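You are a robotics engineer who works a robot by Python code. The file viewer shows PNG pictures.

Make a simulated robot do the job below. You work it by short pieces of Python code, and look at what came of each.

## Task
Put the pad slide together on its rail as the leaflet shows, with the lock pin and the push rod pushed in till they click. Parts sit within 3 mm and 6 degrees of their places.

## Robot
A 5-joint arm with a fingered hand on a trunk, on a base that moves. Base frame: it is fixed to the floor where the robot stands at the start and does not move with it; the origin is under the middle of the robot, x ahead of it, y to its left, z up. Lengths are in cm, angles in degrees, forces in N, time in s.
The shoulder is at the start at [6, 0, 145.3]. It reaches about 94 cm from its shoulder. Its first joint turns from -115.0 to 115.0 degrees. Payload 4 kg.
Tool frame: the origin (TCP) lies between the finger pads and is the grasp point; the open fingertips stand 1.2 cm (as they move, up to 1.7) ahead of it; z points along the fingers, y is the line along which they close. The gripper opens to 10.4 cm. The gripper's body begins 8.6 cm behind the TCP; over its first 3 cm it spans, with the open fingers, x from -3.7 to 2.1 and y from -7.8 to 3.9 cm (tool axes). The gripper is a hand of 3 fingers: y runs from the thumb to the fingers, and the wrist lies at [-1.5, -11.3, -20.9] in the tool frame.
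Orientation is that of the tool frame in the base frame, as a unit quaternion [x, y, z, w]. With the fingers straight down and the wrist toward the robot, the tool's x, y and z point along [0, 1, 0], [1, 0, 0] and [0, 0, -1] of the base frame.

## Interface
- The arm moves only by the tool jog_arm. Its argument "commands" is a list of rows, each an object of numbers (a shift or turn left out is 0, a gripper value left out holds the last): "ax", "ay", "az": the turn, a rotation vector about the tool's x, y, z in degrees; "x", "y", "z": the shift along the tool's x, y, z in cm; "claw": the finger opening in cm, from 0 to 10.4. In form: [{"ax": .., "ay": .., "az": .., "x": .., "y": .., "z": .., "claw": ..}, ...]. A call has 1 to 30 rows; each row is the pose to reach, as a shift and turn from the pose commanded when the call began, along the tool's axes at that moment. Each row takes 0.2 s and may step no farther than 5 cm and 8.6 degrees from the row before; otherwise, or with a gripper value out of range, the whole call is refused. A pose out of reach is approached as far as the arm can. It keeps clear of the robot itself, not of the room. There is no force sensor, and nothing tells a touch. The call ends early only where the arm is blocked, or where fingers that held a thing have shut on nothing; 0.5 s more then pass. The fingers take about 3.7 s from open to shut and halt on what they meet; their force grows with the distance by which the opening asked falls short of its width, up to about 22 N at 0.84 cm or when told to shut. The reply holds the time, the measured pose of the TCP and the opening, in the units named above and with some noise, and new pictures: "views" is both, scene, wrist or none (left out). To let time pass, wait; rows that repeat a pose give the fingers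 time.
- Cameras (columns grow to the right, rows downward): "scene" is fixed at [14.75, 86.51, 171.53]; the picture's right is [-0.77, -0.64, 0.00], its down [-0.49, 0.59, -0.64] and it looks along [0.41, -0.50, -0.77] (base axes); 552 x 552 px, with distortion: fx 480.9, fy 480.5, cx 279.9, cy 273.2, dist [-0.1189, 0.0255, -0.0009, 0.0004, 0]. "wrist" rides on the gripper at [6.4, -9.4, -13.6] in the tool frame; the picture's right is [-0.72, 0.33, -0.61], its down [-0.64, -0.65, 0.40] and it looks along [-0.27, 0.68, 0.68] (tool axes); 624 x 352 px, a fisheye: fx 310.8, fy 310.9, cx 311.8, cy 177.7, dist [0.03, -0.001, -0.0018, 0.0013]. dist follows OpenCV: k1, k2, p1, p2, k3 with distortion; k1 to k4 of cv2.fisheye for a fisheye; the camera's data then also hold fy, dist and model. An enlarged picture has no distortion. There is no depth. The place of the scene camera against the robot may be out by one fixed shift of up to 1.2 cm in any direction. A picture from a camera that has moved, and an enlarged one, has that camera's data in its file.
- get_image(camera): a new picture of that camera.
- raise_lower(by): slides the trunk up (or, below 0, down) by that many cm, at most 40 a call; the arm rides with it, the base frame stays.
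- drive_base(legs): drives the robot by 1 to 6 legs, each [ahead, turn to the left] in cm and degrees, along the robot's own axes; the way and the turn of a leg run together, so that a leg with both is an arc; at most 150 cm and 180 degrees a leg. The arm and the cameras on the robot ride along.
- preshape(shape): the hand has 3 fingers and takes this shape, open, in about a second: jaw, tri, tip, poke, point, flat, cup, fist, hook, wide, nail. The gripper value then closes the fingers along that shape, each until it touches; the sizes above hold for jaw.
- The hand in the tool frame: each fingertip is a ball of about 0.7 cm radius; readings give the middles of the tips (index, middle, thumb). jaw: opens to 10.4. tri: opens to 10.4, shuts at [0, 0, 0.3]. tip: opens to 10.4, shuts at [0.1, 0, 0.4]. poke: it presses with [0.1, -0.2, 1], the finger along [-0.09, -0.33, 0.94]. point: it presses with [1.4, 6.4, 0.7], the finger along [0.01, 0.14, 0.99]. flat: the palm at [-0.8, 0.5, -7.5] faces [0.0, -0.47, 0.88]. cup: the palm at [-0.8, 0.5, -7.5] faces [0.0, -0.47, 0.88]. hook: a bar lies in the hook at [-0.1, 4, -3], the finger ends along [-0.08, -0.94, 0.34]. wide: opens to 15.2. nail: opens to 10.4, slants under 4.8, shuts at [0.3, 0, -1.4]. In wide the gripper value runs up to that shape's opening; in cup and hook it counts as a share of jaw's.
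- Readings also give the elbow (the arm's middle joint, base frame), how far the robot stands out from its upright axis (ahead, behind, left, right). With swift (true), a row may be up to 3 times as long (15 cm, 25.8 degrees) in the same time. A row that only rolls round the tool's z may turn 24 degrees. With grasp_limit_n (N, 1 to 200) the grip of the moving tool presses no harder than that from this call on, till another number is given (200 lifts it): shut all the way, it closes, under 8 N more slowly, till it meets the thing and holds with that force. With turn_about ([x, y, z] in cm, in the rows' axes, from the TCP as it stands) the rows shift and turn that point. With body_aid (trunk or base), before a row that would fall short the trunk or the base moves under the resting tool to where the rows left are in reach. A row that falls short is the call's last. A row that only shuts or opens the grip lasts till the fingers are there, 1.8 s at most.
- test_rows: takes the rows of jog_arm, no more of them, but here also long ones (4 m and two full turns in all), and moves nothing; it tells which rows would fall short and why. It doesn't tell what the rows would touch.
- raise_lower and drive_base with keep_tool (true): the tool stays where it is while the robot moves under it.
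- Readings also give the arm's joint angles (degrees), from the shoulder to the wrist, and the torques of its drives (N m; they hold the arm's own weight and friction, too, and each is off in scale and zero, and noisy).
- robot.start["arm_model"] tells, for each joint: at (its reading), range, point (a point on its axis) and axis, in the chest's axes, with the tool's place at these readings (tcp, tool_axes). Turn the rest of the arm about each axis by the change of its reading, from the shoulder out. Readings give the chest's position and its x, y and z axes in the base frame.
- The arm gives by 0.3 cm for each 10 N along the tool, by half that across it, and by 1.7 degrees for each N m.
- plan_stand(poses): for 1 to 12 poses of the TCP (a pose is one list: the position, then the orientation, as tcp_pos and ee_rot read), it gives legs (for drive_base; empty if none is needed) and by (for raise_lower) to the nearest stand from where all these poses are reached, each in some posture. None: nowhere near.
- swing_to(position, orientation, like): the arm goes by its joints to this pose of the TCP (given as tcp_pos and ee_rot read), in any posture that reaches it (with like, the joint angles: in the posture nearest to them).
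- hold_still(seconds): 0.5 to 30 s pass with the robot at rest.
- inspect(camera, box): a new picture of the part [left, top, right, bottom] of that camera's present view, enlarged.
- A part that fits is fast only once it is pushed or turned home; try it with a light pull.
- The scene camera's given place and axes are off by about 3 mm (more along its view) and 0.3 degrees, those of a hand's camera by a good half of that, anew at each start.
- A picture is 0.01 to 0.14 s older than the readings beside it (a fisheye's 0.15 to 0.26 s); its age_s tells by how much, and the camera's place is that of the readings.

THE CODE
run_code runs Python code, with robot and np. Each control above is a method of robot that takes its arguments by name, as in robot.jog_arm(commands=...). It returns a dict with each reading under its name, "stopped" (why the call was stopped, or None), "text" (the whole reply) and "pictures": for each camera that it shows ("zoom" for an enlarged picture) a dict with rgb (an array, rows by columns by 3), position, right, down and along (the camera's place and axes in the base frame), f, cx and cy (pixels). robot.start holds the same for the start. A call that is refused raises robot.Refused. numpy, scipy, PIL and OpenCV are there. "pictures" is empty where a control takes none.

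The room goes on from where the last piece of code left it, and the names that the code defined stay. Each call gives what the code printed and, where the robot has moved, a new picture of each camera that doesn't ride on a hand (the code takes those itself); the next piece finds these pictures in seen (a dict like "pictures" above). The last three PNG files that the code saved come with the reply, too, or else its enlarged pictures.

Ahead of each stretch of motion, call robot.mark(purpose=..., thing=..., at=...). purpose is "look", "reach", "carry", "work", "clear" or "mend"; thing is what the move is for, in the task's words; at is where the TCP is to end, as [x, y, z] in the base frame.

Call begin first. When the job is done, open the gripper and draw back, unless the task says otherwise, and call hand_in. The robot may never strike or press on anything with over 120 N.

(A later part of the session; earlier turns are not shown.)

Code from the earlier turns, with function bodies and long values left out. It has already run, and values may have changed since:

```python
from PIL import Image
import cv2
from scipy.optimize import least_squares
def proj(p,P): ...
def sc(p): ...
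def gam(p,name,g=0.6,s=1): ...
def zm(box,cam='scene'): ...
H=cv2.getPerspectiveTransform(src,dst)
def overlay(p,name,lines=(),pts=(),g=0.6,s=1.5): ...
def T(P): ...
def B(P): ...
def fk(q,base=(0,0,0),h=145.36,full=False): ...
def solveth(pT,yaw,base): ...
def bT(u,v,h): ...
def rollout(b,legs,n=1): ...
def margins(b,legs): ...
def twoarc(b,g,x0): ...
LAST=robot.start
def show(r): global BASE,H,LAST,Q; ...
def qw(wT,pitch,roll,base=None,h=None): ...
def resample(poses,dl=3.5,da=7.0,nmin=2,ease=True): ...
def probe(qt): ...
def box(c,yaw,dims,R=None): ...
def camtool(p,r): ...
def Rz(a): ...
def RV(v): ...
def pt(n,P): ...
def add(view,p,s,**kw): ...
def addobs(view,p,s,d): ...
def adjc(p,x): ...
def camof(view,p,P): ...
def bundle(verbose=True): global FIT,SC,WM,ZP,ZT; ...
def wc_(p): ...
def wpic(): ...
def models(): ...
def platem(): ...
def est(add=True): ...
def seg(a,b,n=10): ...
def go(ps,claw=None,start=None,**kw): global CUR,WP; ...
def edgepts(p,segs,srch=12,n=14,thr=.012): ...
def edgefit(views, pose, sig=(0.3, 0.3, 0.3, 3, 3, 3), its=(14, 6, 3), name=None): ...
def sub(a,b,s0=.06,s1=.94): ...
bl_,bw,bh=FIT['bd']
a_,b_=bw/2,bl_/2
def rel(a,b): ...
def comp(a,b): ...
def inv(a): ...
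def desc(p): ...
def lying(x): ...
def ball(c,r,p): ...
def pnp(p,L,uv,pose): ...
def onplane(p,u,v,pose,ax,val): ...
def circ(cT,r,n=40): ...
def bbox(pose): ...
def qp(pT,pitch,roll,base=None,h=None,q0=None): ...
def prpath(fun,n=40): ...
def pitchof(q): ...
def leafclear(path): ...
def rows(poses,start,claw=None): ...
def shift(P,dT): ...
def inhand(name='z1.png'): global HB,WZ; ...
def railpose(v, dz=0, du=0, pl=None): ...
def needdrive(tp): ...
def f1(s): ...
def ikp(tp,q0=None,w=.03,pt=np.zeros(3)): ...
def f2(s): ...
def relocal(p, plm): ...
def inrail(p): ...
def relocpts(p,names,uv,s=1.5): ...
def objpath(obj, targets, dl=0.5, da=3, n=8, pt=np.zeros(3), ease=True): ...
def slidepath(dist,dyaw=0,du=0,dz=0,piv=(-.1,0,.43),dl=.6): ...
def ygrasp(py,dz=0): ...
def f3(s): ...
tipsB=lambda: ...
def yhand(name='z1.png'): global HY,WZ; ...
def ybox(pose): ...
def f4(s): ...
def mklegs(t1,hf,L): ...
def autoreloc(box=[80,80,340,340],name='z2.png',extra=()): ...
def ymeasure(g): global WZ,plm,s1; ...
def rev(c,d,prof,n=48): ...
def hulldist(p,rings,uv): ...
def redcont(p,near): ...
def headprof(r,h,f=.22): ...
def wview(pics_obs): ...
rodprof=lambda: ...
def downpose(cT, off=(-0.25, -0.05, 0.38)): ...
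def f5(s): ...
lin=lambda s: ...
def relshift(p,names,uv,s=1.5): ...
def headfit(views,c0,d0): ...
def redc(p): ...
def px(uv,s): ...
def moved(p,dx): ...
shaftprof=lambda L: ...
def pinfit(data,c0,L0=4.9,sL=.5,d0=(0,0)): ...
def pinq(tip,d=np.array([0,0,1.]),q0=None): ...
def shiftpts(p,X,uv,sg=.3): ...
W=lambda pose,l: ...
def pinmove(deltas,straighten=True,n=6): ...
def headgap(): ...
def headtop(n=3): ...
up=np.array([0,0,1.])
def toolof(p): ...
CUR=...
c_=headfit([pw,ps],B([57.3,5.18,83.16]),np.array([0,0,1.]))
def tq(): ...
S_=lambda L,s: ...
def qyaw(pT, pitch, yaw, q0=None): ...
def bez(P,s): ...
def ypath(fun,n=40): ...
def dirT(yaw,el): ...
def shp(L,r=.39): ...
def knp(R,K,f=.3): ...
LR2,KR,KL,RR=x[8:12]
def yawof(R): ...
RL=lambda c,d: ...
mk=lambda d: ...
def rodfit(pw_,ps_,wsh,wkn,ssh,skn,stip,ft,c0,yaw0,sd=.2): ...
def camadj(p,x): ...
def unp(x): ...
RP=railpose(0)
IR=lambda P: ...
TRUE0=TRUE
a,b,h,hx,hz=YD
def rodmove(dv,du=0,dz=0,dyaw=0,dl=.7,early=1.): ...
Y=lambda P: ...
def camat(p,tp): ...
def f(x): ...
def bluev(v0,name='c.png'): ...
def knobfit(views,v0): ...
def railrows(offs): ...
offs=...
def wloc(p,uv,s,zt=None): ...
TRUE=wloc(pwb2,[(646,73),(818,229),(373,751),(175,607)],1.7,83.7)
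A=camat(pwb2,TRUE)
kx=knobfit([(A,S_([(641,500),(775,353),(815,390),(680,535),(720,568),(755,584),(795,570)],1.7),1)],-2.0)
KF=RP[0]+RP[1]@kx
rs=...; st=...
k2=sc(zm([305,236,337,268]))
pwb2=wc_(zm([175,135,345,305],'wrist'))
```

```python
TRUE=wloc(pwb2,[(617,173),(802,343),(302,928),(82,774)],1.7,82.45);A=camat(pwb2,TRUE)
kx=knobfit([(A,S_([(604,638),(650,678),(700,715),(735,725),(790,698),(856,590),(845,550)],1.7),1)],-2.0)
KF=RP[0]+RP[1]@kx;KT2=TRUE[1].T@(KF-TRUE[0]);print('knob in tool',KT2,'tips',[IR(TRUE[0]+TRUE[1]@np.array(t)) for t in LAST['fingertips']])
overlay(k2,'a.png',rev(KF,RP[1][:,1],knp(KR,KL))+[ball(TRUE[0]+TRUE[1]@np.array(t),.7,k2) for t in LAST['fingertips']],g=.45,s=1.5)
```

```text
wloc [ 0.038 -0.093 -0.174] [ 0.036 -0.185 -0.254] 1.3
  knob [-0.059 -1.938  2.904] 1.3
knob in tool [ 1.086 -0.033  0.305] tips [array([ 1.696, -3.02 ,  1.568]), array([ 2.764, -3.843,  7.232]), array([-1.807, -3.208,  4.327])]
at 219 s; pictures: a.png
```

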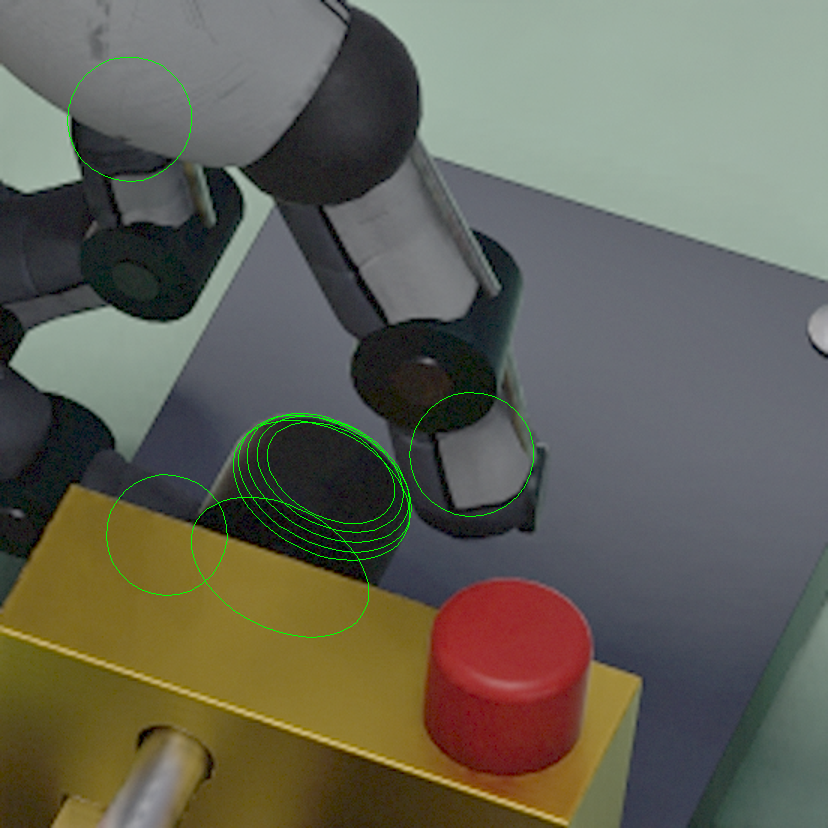

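```python
offs=[(0,.3,.04)]*7+[(0,.3-d,.04) for d in [.15,.45,.8,1.15,1.45,1.6]]
st,rs=railrows(offs)
robot.mark(purpose='work',thing='push rod',at=[float(v) for v in rs[-1][0]])
r=go(rs,claw=[2.6]+[0]*12,start=st,grasp_limit_n=12)
k2=sc(zm([305,236,337,268]));gam(k2,'a.png',.45,1.7)
pwb2=wc_(zm([150,110,345,305],'wrist'));gam(pwb2,'b.png',.45,1.7)
bv=bluev(4.98)
```

```text
t 223.0 stop None | tcpT [60.907  1.13  82.52 ] fkT [61.122  1.03  82.488] open 1.95 | baseT [ 26.182  -1.694 146.87 ] -76.99 [25.71, 5.16, -61.7]
  q [-87.8  92.8  86.9  -0.1  10.4] tau [  0.51 -18.18  -0.48   0.14   0.07] tips [[0.04, 1.59, 0.39], [-0.89, -0.33, -5.8], [0.01, -1.49, 0.25]] yT [ 0.802  0.006 -0.597] zT [-0.597 -0.002 -0.802]
["joints allow a turn about the tool's z of: [0.0, 0.0]"]
  estT [60.973  1.076 82.515] y [ 0.802  0.008 -0.598] z [-0.598 -0.003 -0.802]
  edgefit [-0.006  0.073  0.003 -0.002 -0.142  0.077] sd [0.022 0.041 0.03  0.298 0.275 0.417] med 0.45 39
blue (array([-0.006,  5.053,  0.103]), array([-0.002, -0.142,  0.077]))
at 223 s; pictures: scene, a.png, b.png, c.png
```

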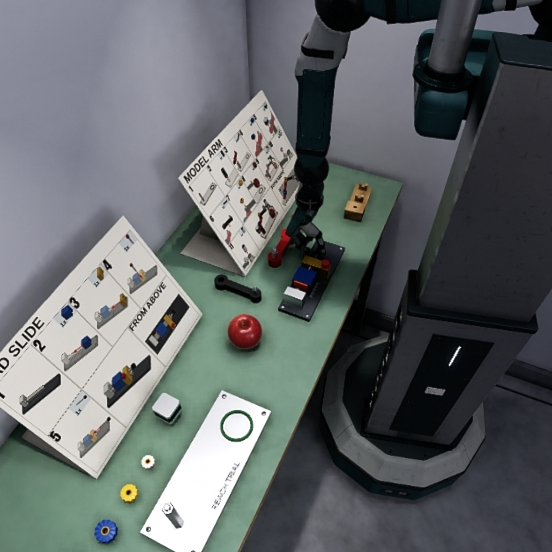

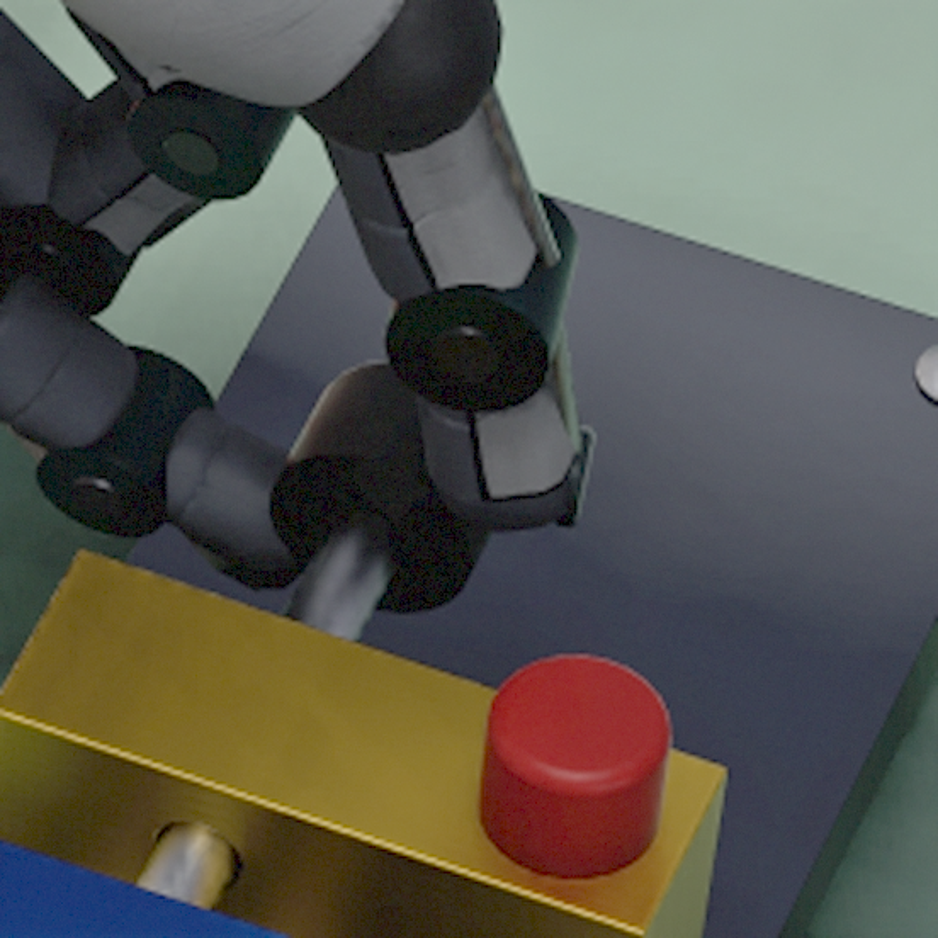

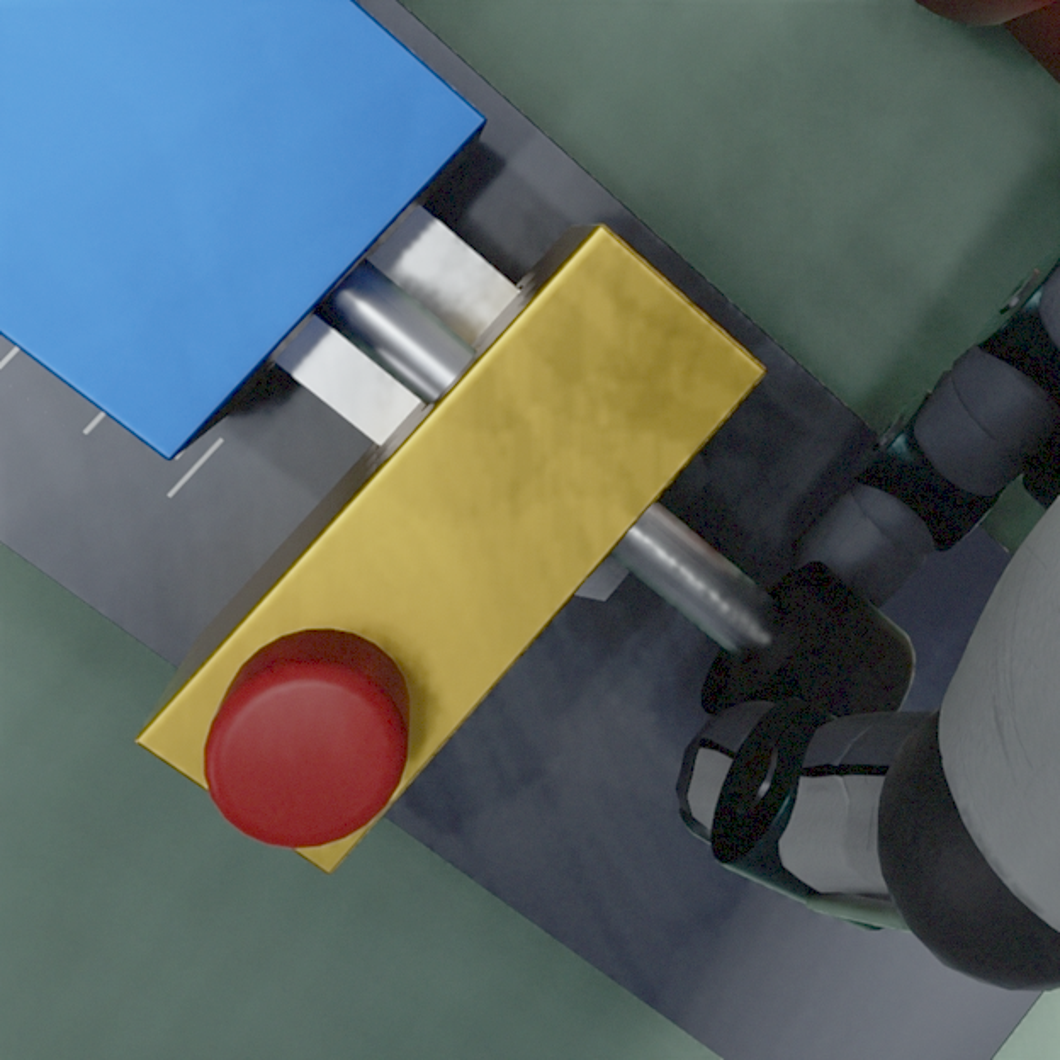

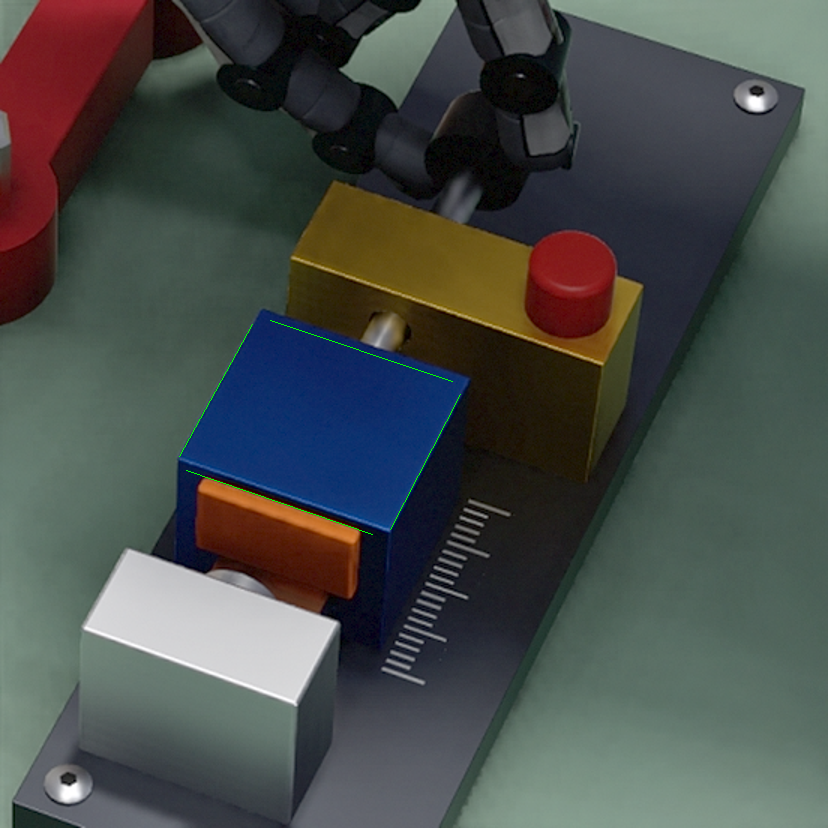

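```python
bv=bluev(4.82)
TRUE=wloc(pwb2,[(603,224),(768,371),(329,873),(135,741)],1.7,82.45);A=camat(pwb2,TRUE)
kx=knobfit([(A,S_([(702,705),(820,562),(890,620),(915,665),(900,705),(710,670)],1.7),1)],-3.5)
for uv in [(487,120),(171,461)]:print(onplane(A,*S_([uv],1.7)[0],RP,2,bh+.1)+[0,b_,0])
KF=RP[0]+RP[1]@kx
overlay(k2,'a.png',rev(KF,RP[1][:,1],knp(KR,KL)),g=.45,s=1.2)
pl_=zm([135,285,200,360]);gam(pl_,'b.png',.8,1.9)
```

```text
edgefit [-0.005  0.01   0.006 -0.312 -0.121  0.063] sd [0.022 0.032 0.03  0.246 0.269 0.36 ] med 0.44 56
blue (array([-0.005,  4.83 ,  0.106]), array([-0.312, -0.121,  0.063]))
  wloc [-0.021 -0.005 -0.169] [-0.084 -0.101 -0.266] 1.0
  knob [-0.018 -3.501  2.898] 1.1
[2.246 4.872 3.959]
[-2.285  4.859  3.959]
at 223 s; pictures: c.png, a.png, b.png
```

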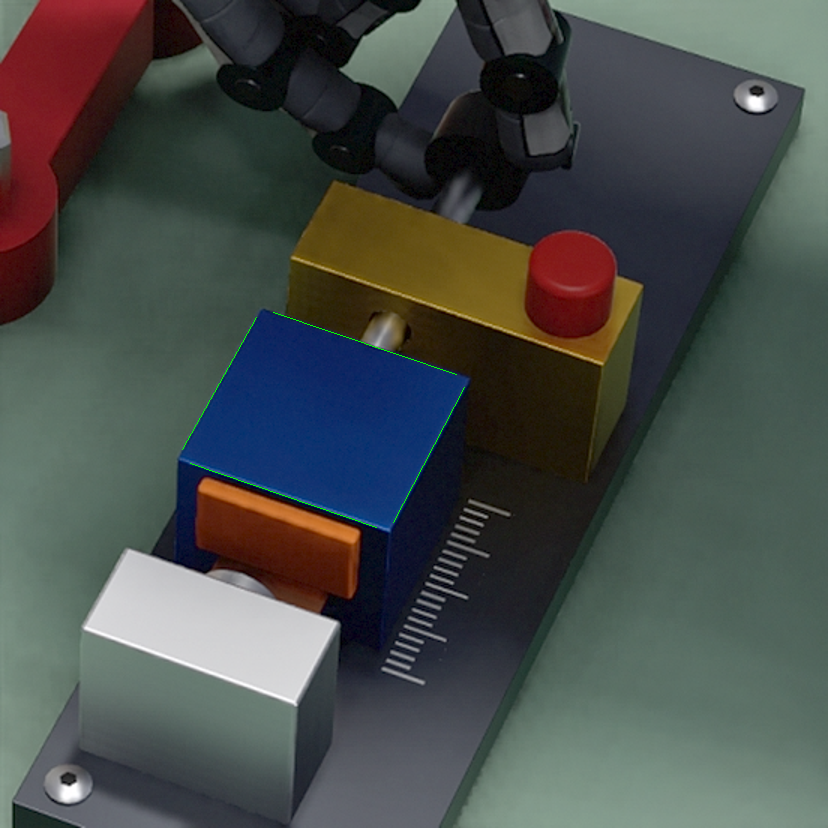

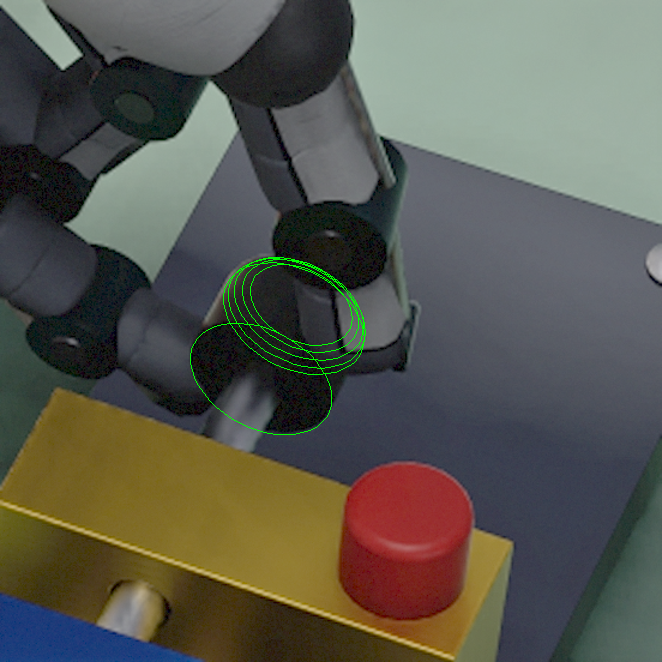

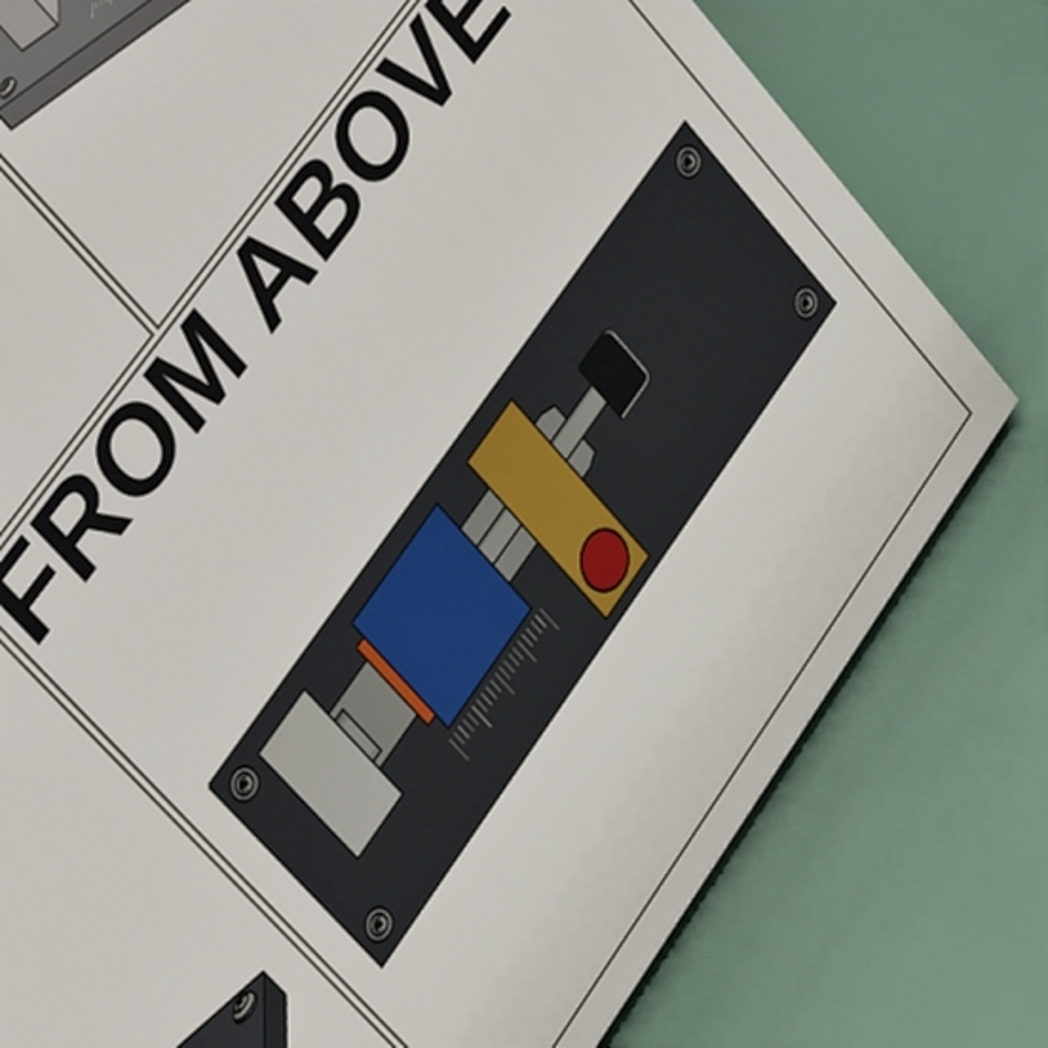

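```python
Hm,_=cv2.findHomography(np.array([(685,121),(836,303),(382,967),(209,786)],float),np.array([(2.968,-11.491),(-4.984,-11.491),(-4.984,13.478),(2.968,13.478)]))
hm=lambda L:cv2.perspectiveTransform(np.array([L],float),Hm)[0]
print('blue',hm([(437,504),(531,608),(449,727),(353,623)]),hm([(437,504),(531,608),(449,727),(353,623)]).mean(0))
print('yellow',hm([(513,401),(648,556),(607,617),(469,462)]).mean(0),'pin',hm([(604.5,560)]))
print('knob',hm([(580,369),(622,417)]),'pad',hm([(358,649),(428,724)]),'boss',hm([(342,709),(380,751)]),'anvil',hm([(304,689),(401,794)]))
```

```text
blue [[ 2.272  2.739]
 [-2.274  2.722]
 [-2.292  7.083]
 [ 2.25   7.091]] [-0.011  4.909]
yellow [-1.178 -0.036] pin [[-3.399 -0.037]]
knob [[ 0.996 -3.501]
 [-1.104 -3.512]] pad [[ 1.63   7.511]
 [-1.662  7.492]] boss [[ 0.928  9.087]
 [-0.875  9.111]] anvil [[ 2.302  9.509]
 [-2.251  9.53 ]]
at 223 s; pictures: none, as the robot has not moved
```

```python
offs=[(0,0,0),(.3,0,.45),(1.0,-.3,1.6),(1.5,-1.0,3.6),(1.3,-2.2,6.2),(.5,-3.6,8.8),(-.5,-4.8,10.8),(-1.2,-5.6,11.8),(-1.5,-5.9,12.1)]
st,rs=railrows(offs);cl=[3.6,3.8,4.2,4.7,5.2,5.7,6.2,6.6,6.8]
tr=robot.test_rows(commands=rows(rs,st,cl))['text'];print(tr,leafclear(rs))
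if tr.startswith('every row'):
    robot.mark(purpose='clear',thing='push rod',at=[float(v) for v in rs[-1][0]])
    r=go(rs,claw=cl,start=st)
    bv=bluev(4.84)
    pf=sc(zm([272,232,356,322]));gam(pf,'a.png',.6,1.9)
    pwb2=wc_(zm([90,50,270,230],'wrist'));gam(pwb2,'b.png',.55,1.7)
    ps=sc(zm([316,255,338,277]));gam(ps,'c.png',.7,1.2)
```

```text
every row is in reach
fingertips at the last pose, as now bent (base frame): [[59.6, 11.3, 93.3], [62.0, 11.0, 99.4], [57.3, 10.6, 95.3]] (np.float64(6.873468016424335), np.float64(78.02865132537414))
t 226.0 stop None | tcpT [59.515 -4.833 94.55 ] fkT [59.382 -4.88  94.536] open 6.52 | baseT [ 26.182  -1.694 146.87 ] -76.99 [25.71, 5.16, -61.7]
  q [-78.9  72.2 110.8  -3.2   1.5] tau [ -0.54 -17.65  -0.35   0.02   0.14] tips [[-0.03, 4.04, 0.35], [-0.94, -0.36, -4.72], [0.07, -4.25, 0.28]] yT [ 0.801  0.006 -0.598] zT [-0.598 -0.003 -0.801]
["joints allow a turn about the tool's z of: [0.0, 0.0]"]
  estT [59.431 -4.77  94.473] y [ 0.801  0.006 -0.598] z [-0.598 -0.004 -0.801]
  edgefit [-0.006 -0.017  0.004 -0.25  -0.057  0.012] sd [0.022 0.032 0.03  0.241 0.266 0.344] med 0.26 56
blue (array([-0.006,  4.823,  0.104]), array([-0.25 , -0.057,  0.012]))
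at 226 s; pictures: scene, a.png, b.png, c.png
```

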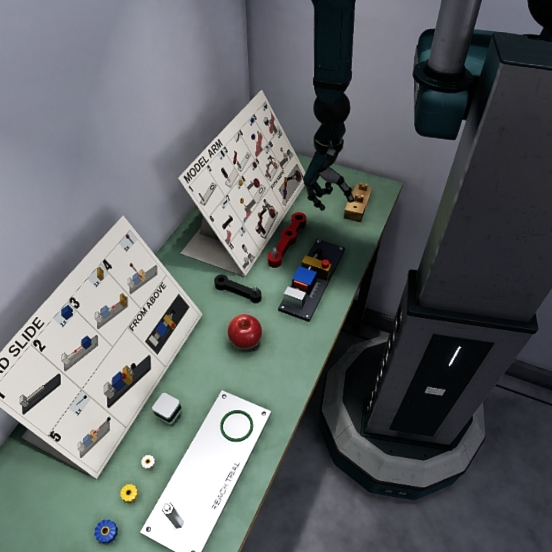

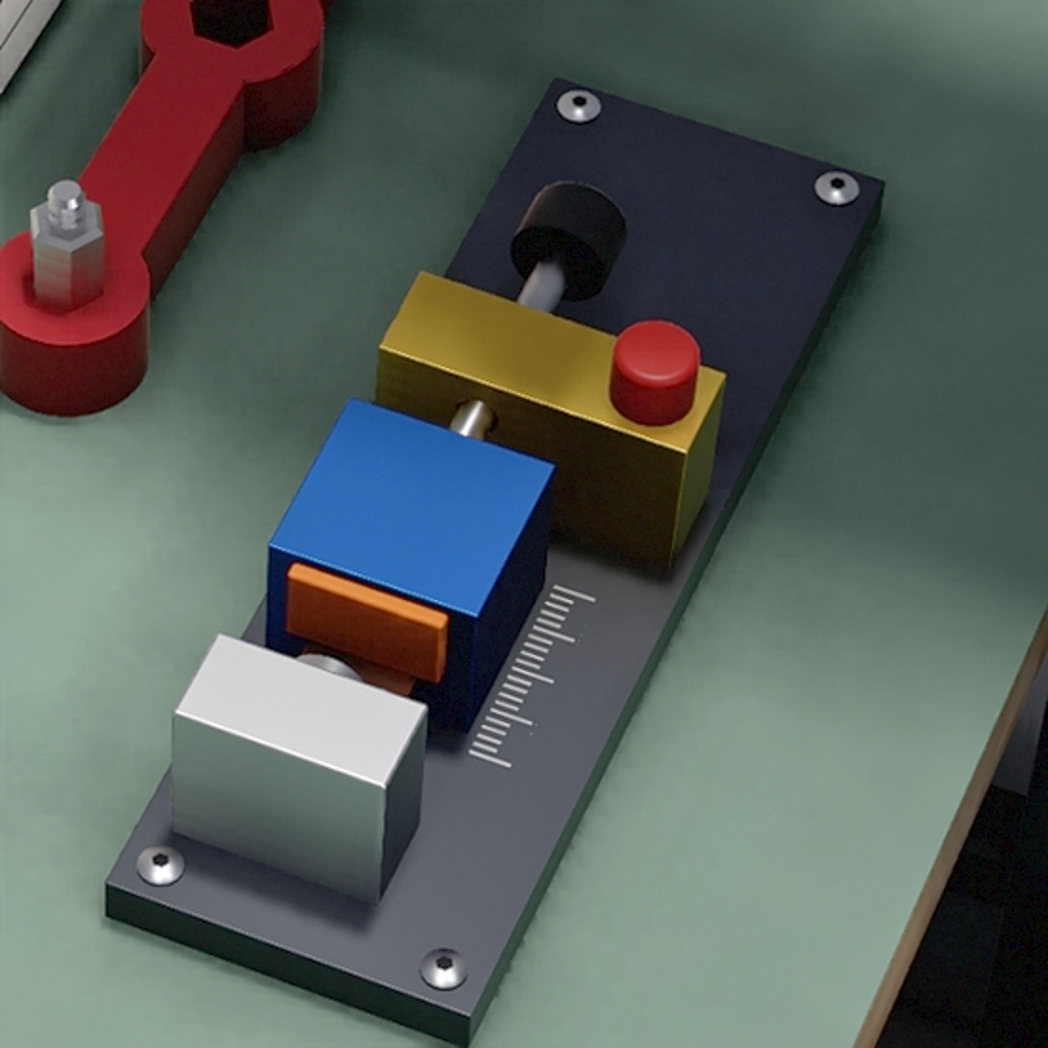

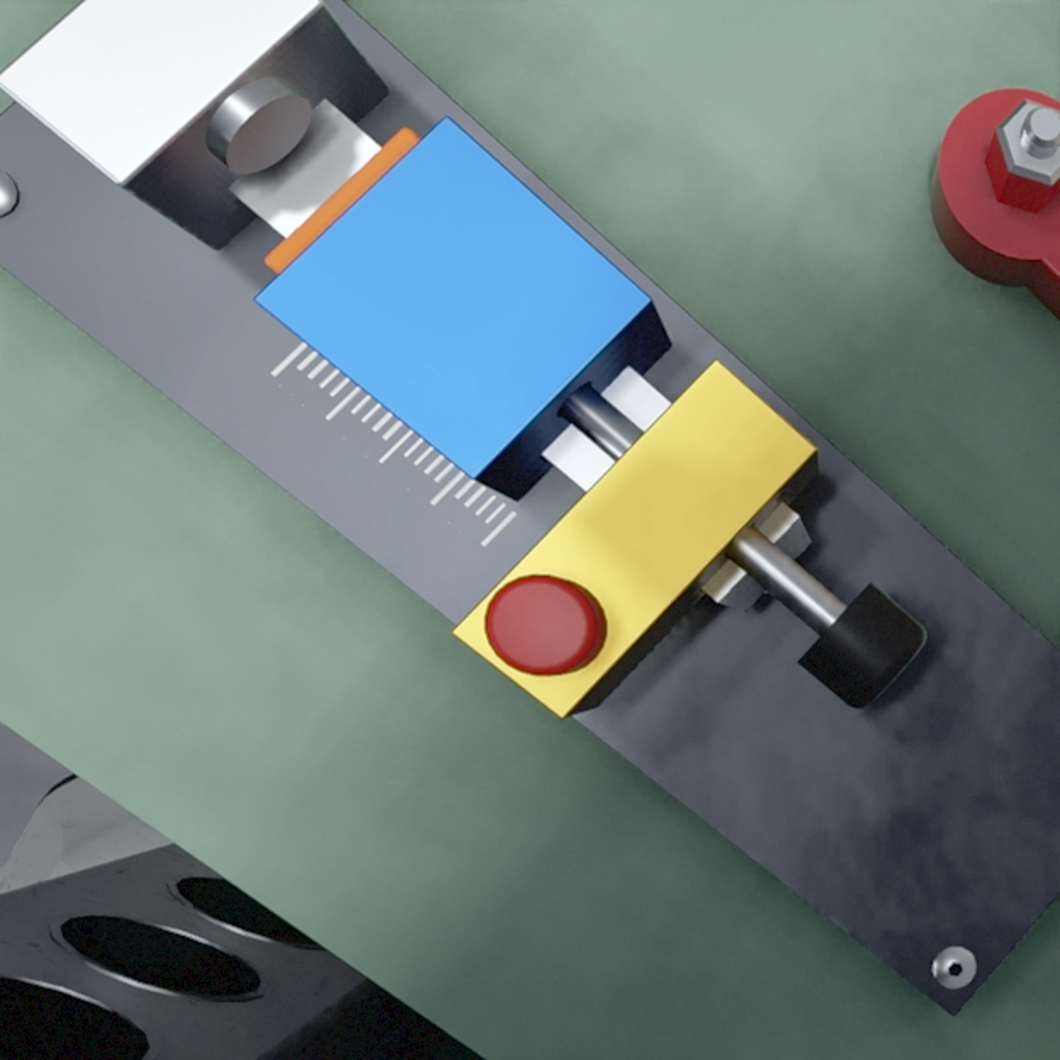

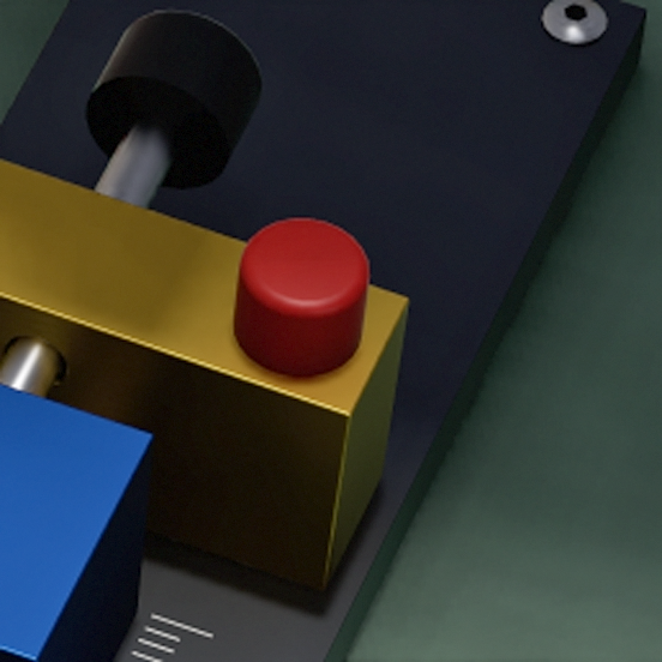

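```python
TRUE=wloc(pwb2,[(717,359),(819,449),(563,718),(452,632)],1.7,94.45);A=camat(pwb2,TRUE)
kx=knobfit([(A,S_([(798,660),(872,583),(905,608),(830,687),(927,635),(860,708),(897,675)],1.7),1)],-3.5)
print('blue',np.mean([onplane(A,*S_([uv],1.7)[0],RP,2,bh+.1) for uv in [(447,115),(652,299),(474,480),(254,299)]],0))
print('pin head bottom',T(headfit([ps,A],c_,up)),T(c_))
now=robot.get_image(camera='scene')['pictures']['scene']['rgb'];s0=robot.start['pictures']['scene']['rgb']
Image.fromarray(np.hstack([s0,now])).resize((1656,828),Image.BICUBIC).save('a.png')
```

```text
wloc [ 0.048 -0.062 -0.041] [-0.038  0.003 -0.174] 0.6
  knob [ 0.032 -3.562  2.9  ] 0.9
blue [-0.034  4.81   3.959]
pin head bottom [57.351  5.166 83.152] [57.311  5.193 83.142]
at 226 s; pictures: a.png
```

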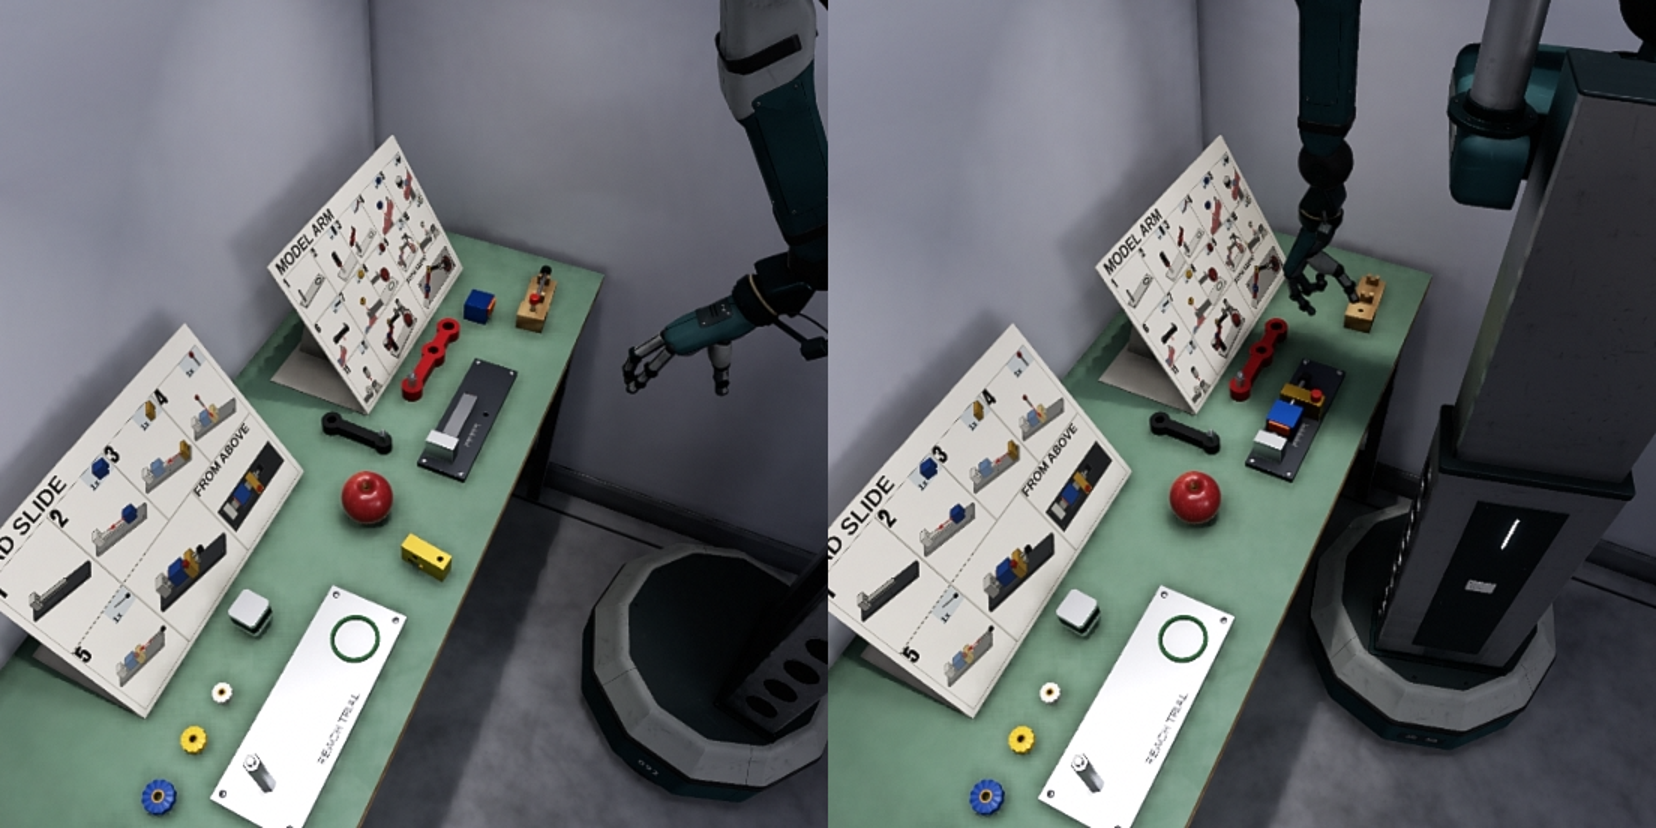

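Request:
hand_in()

```text
Handed in.
```

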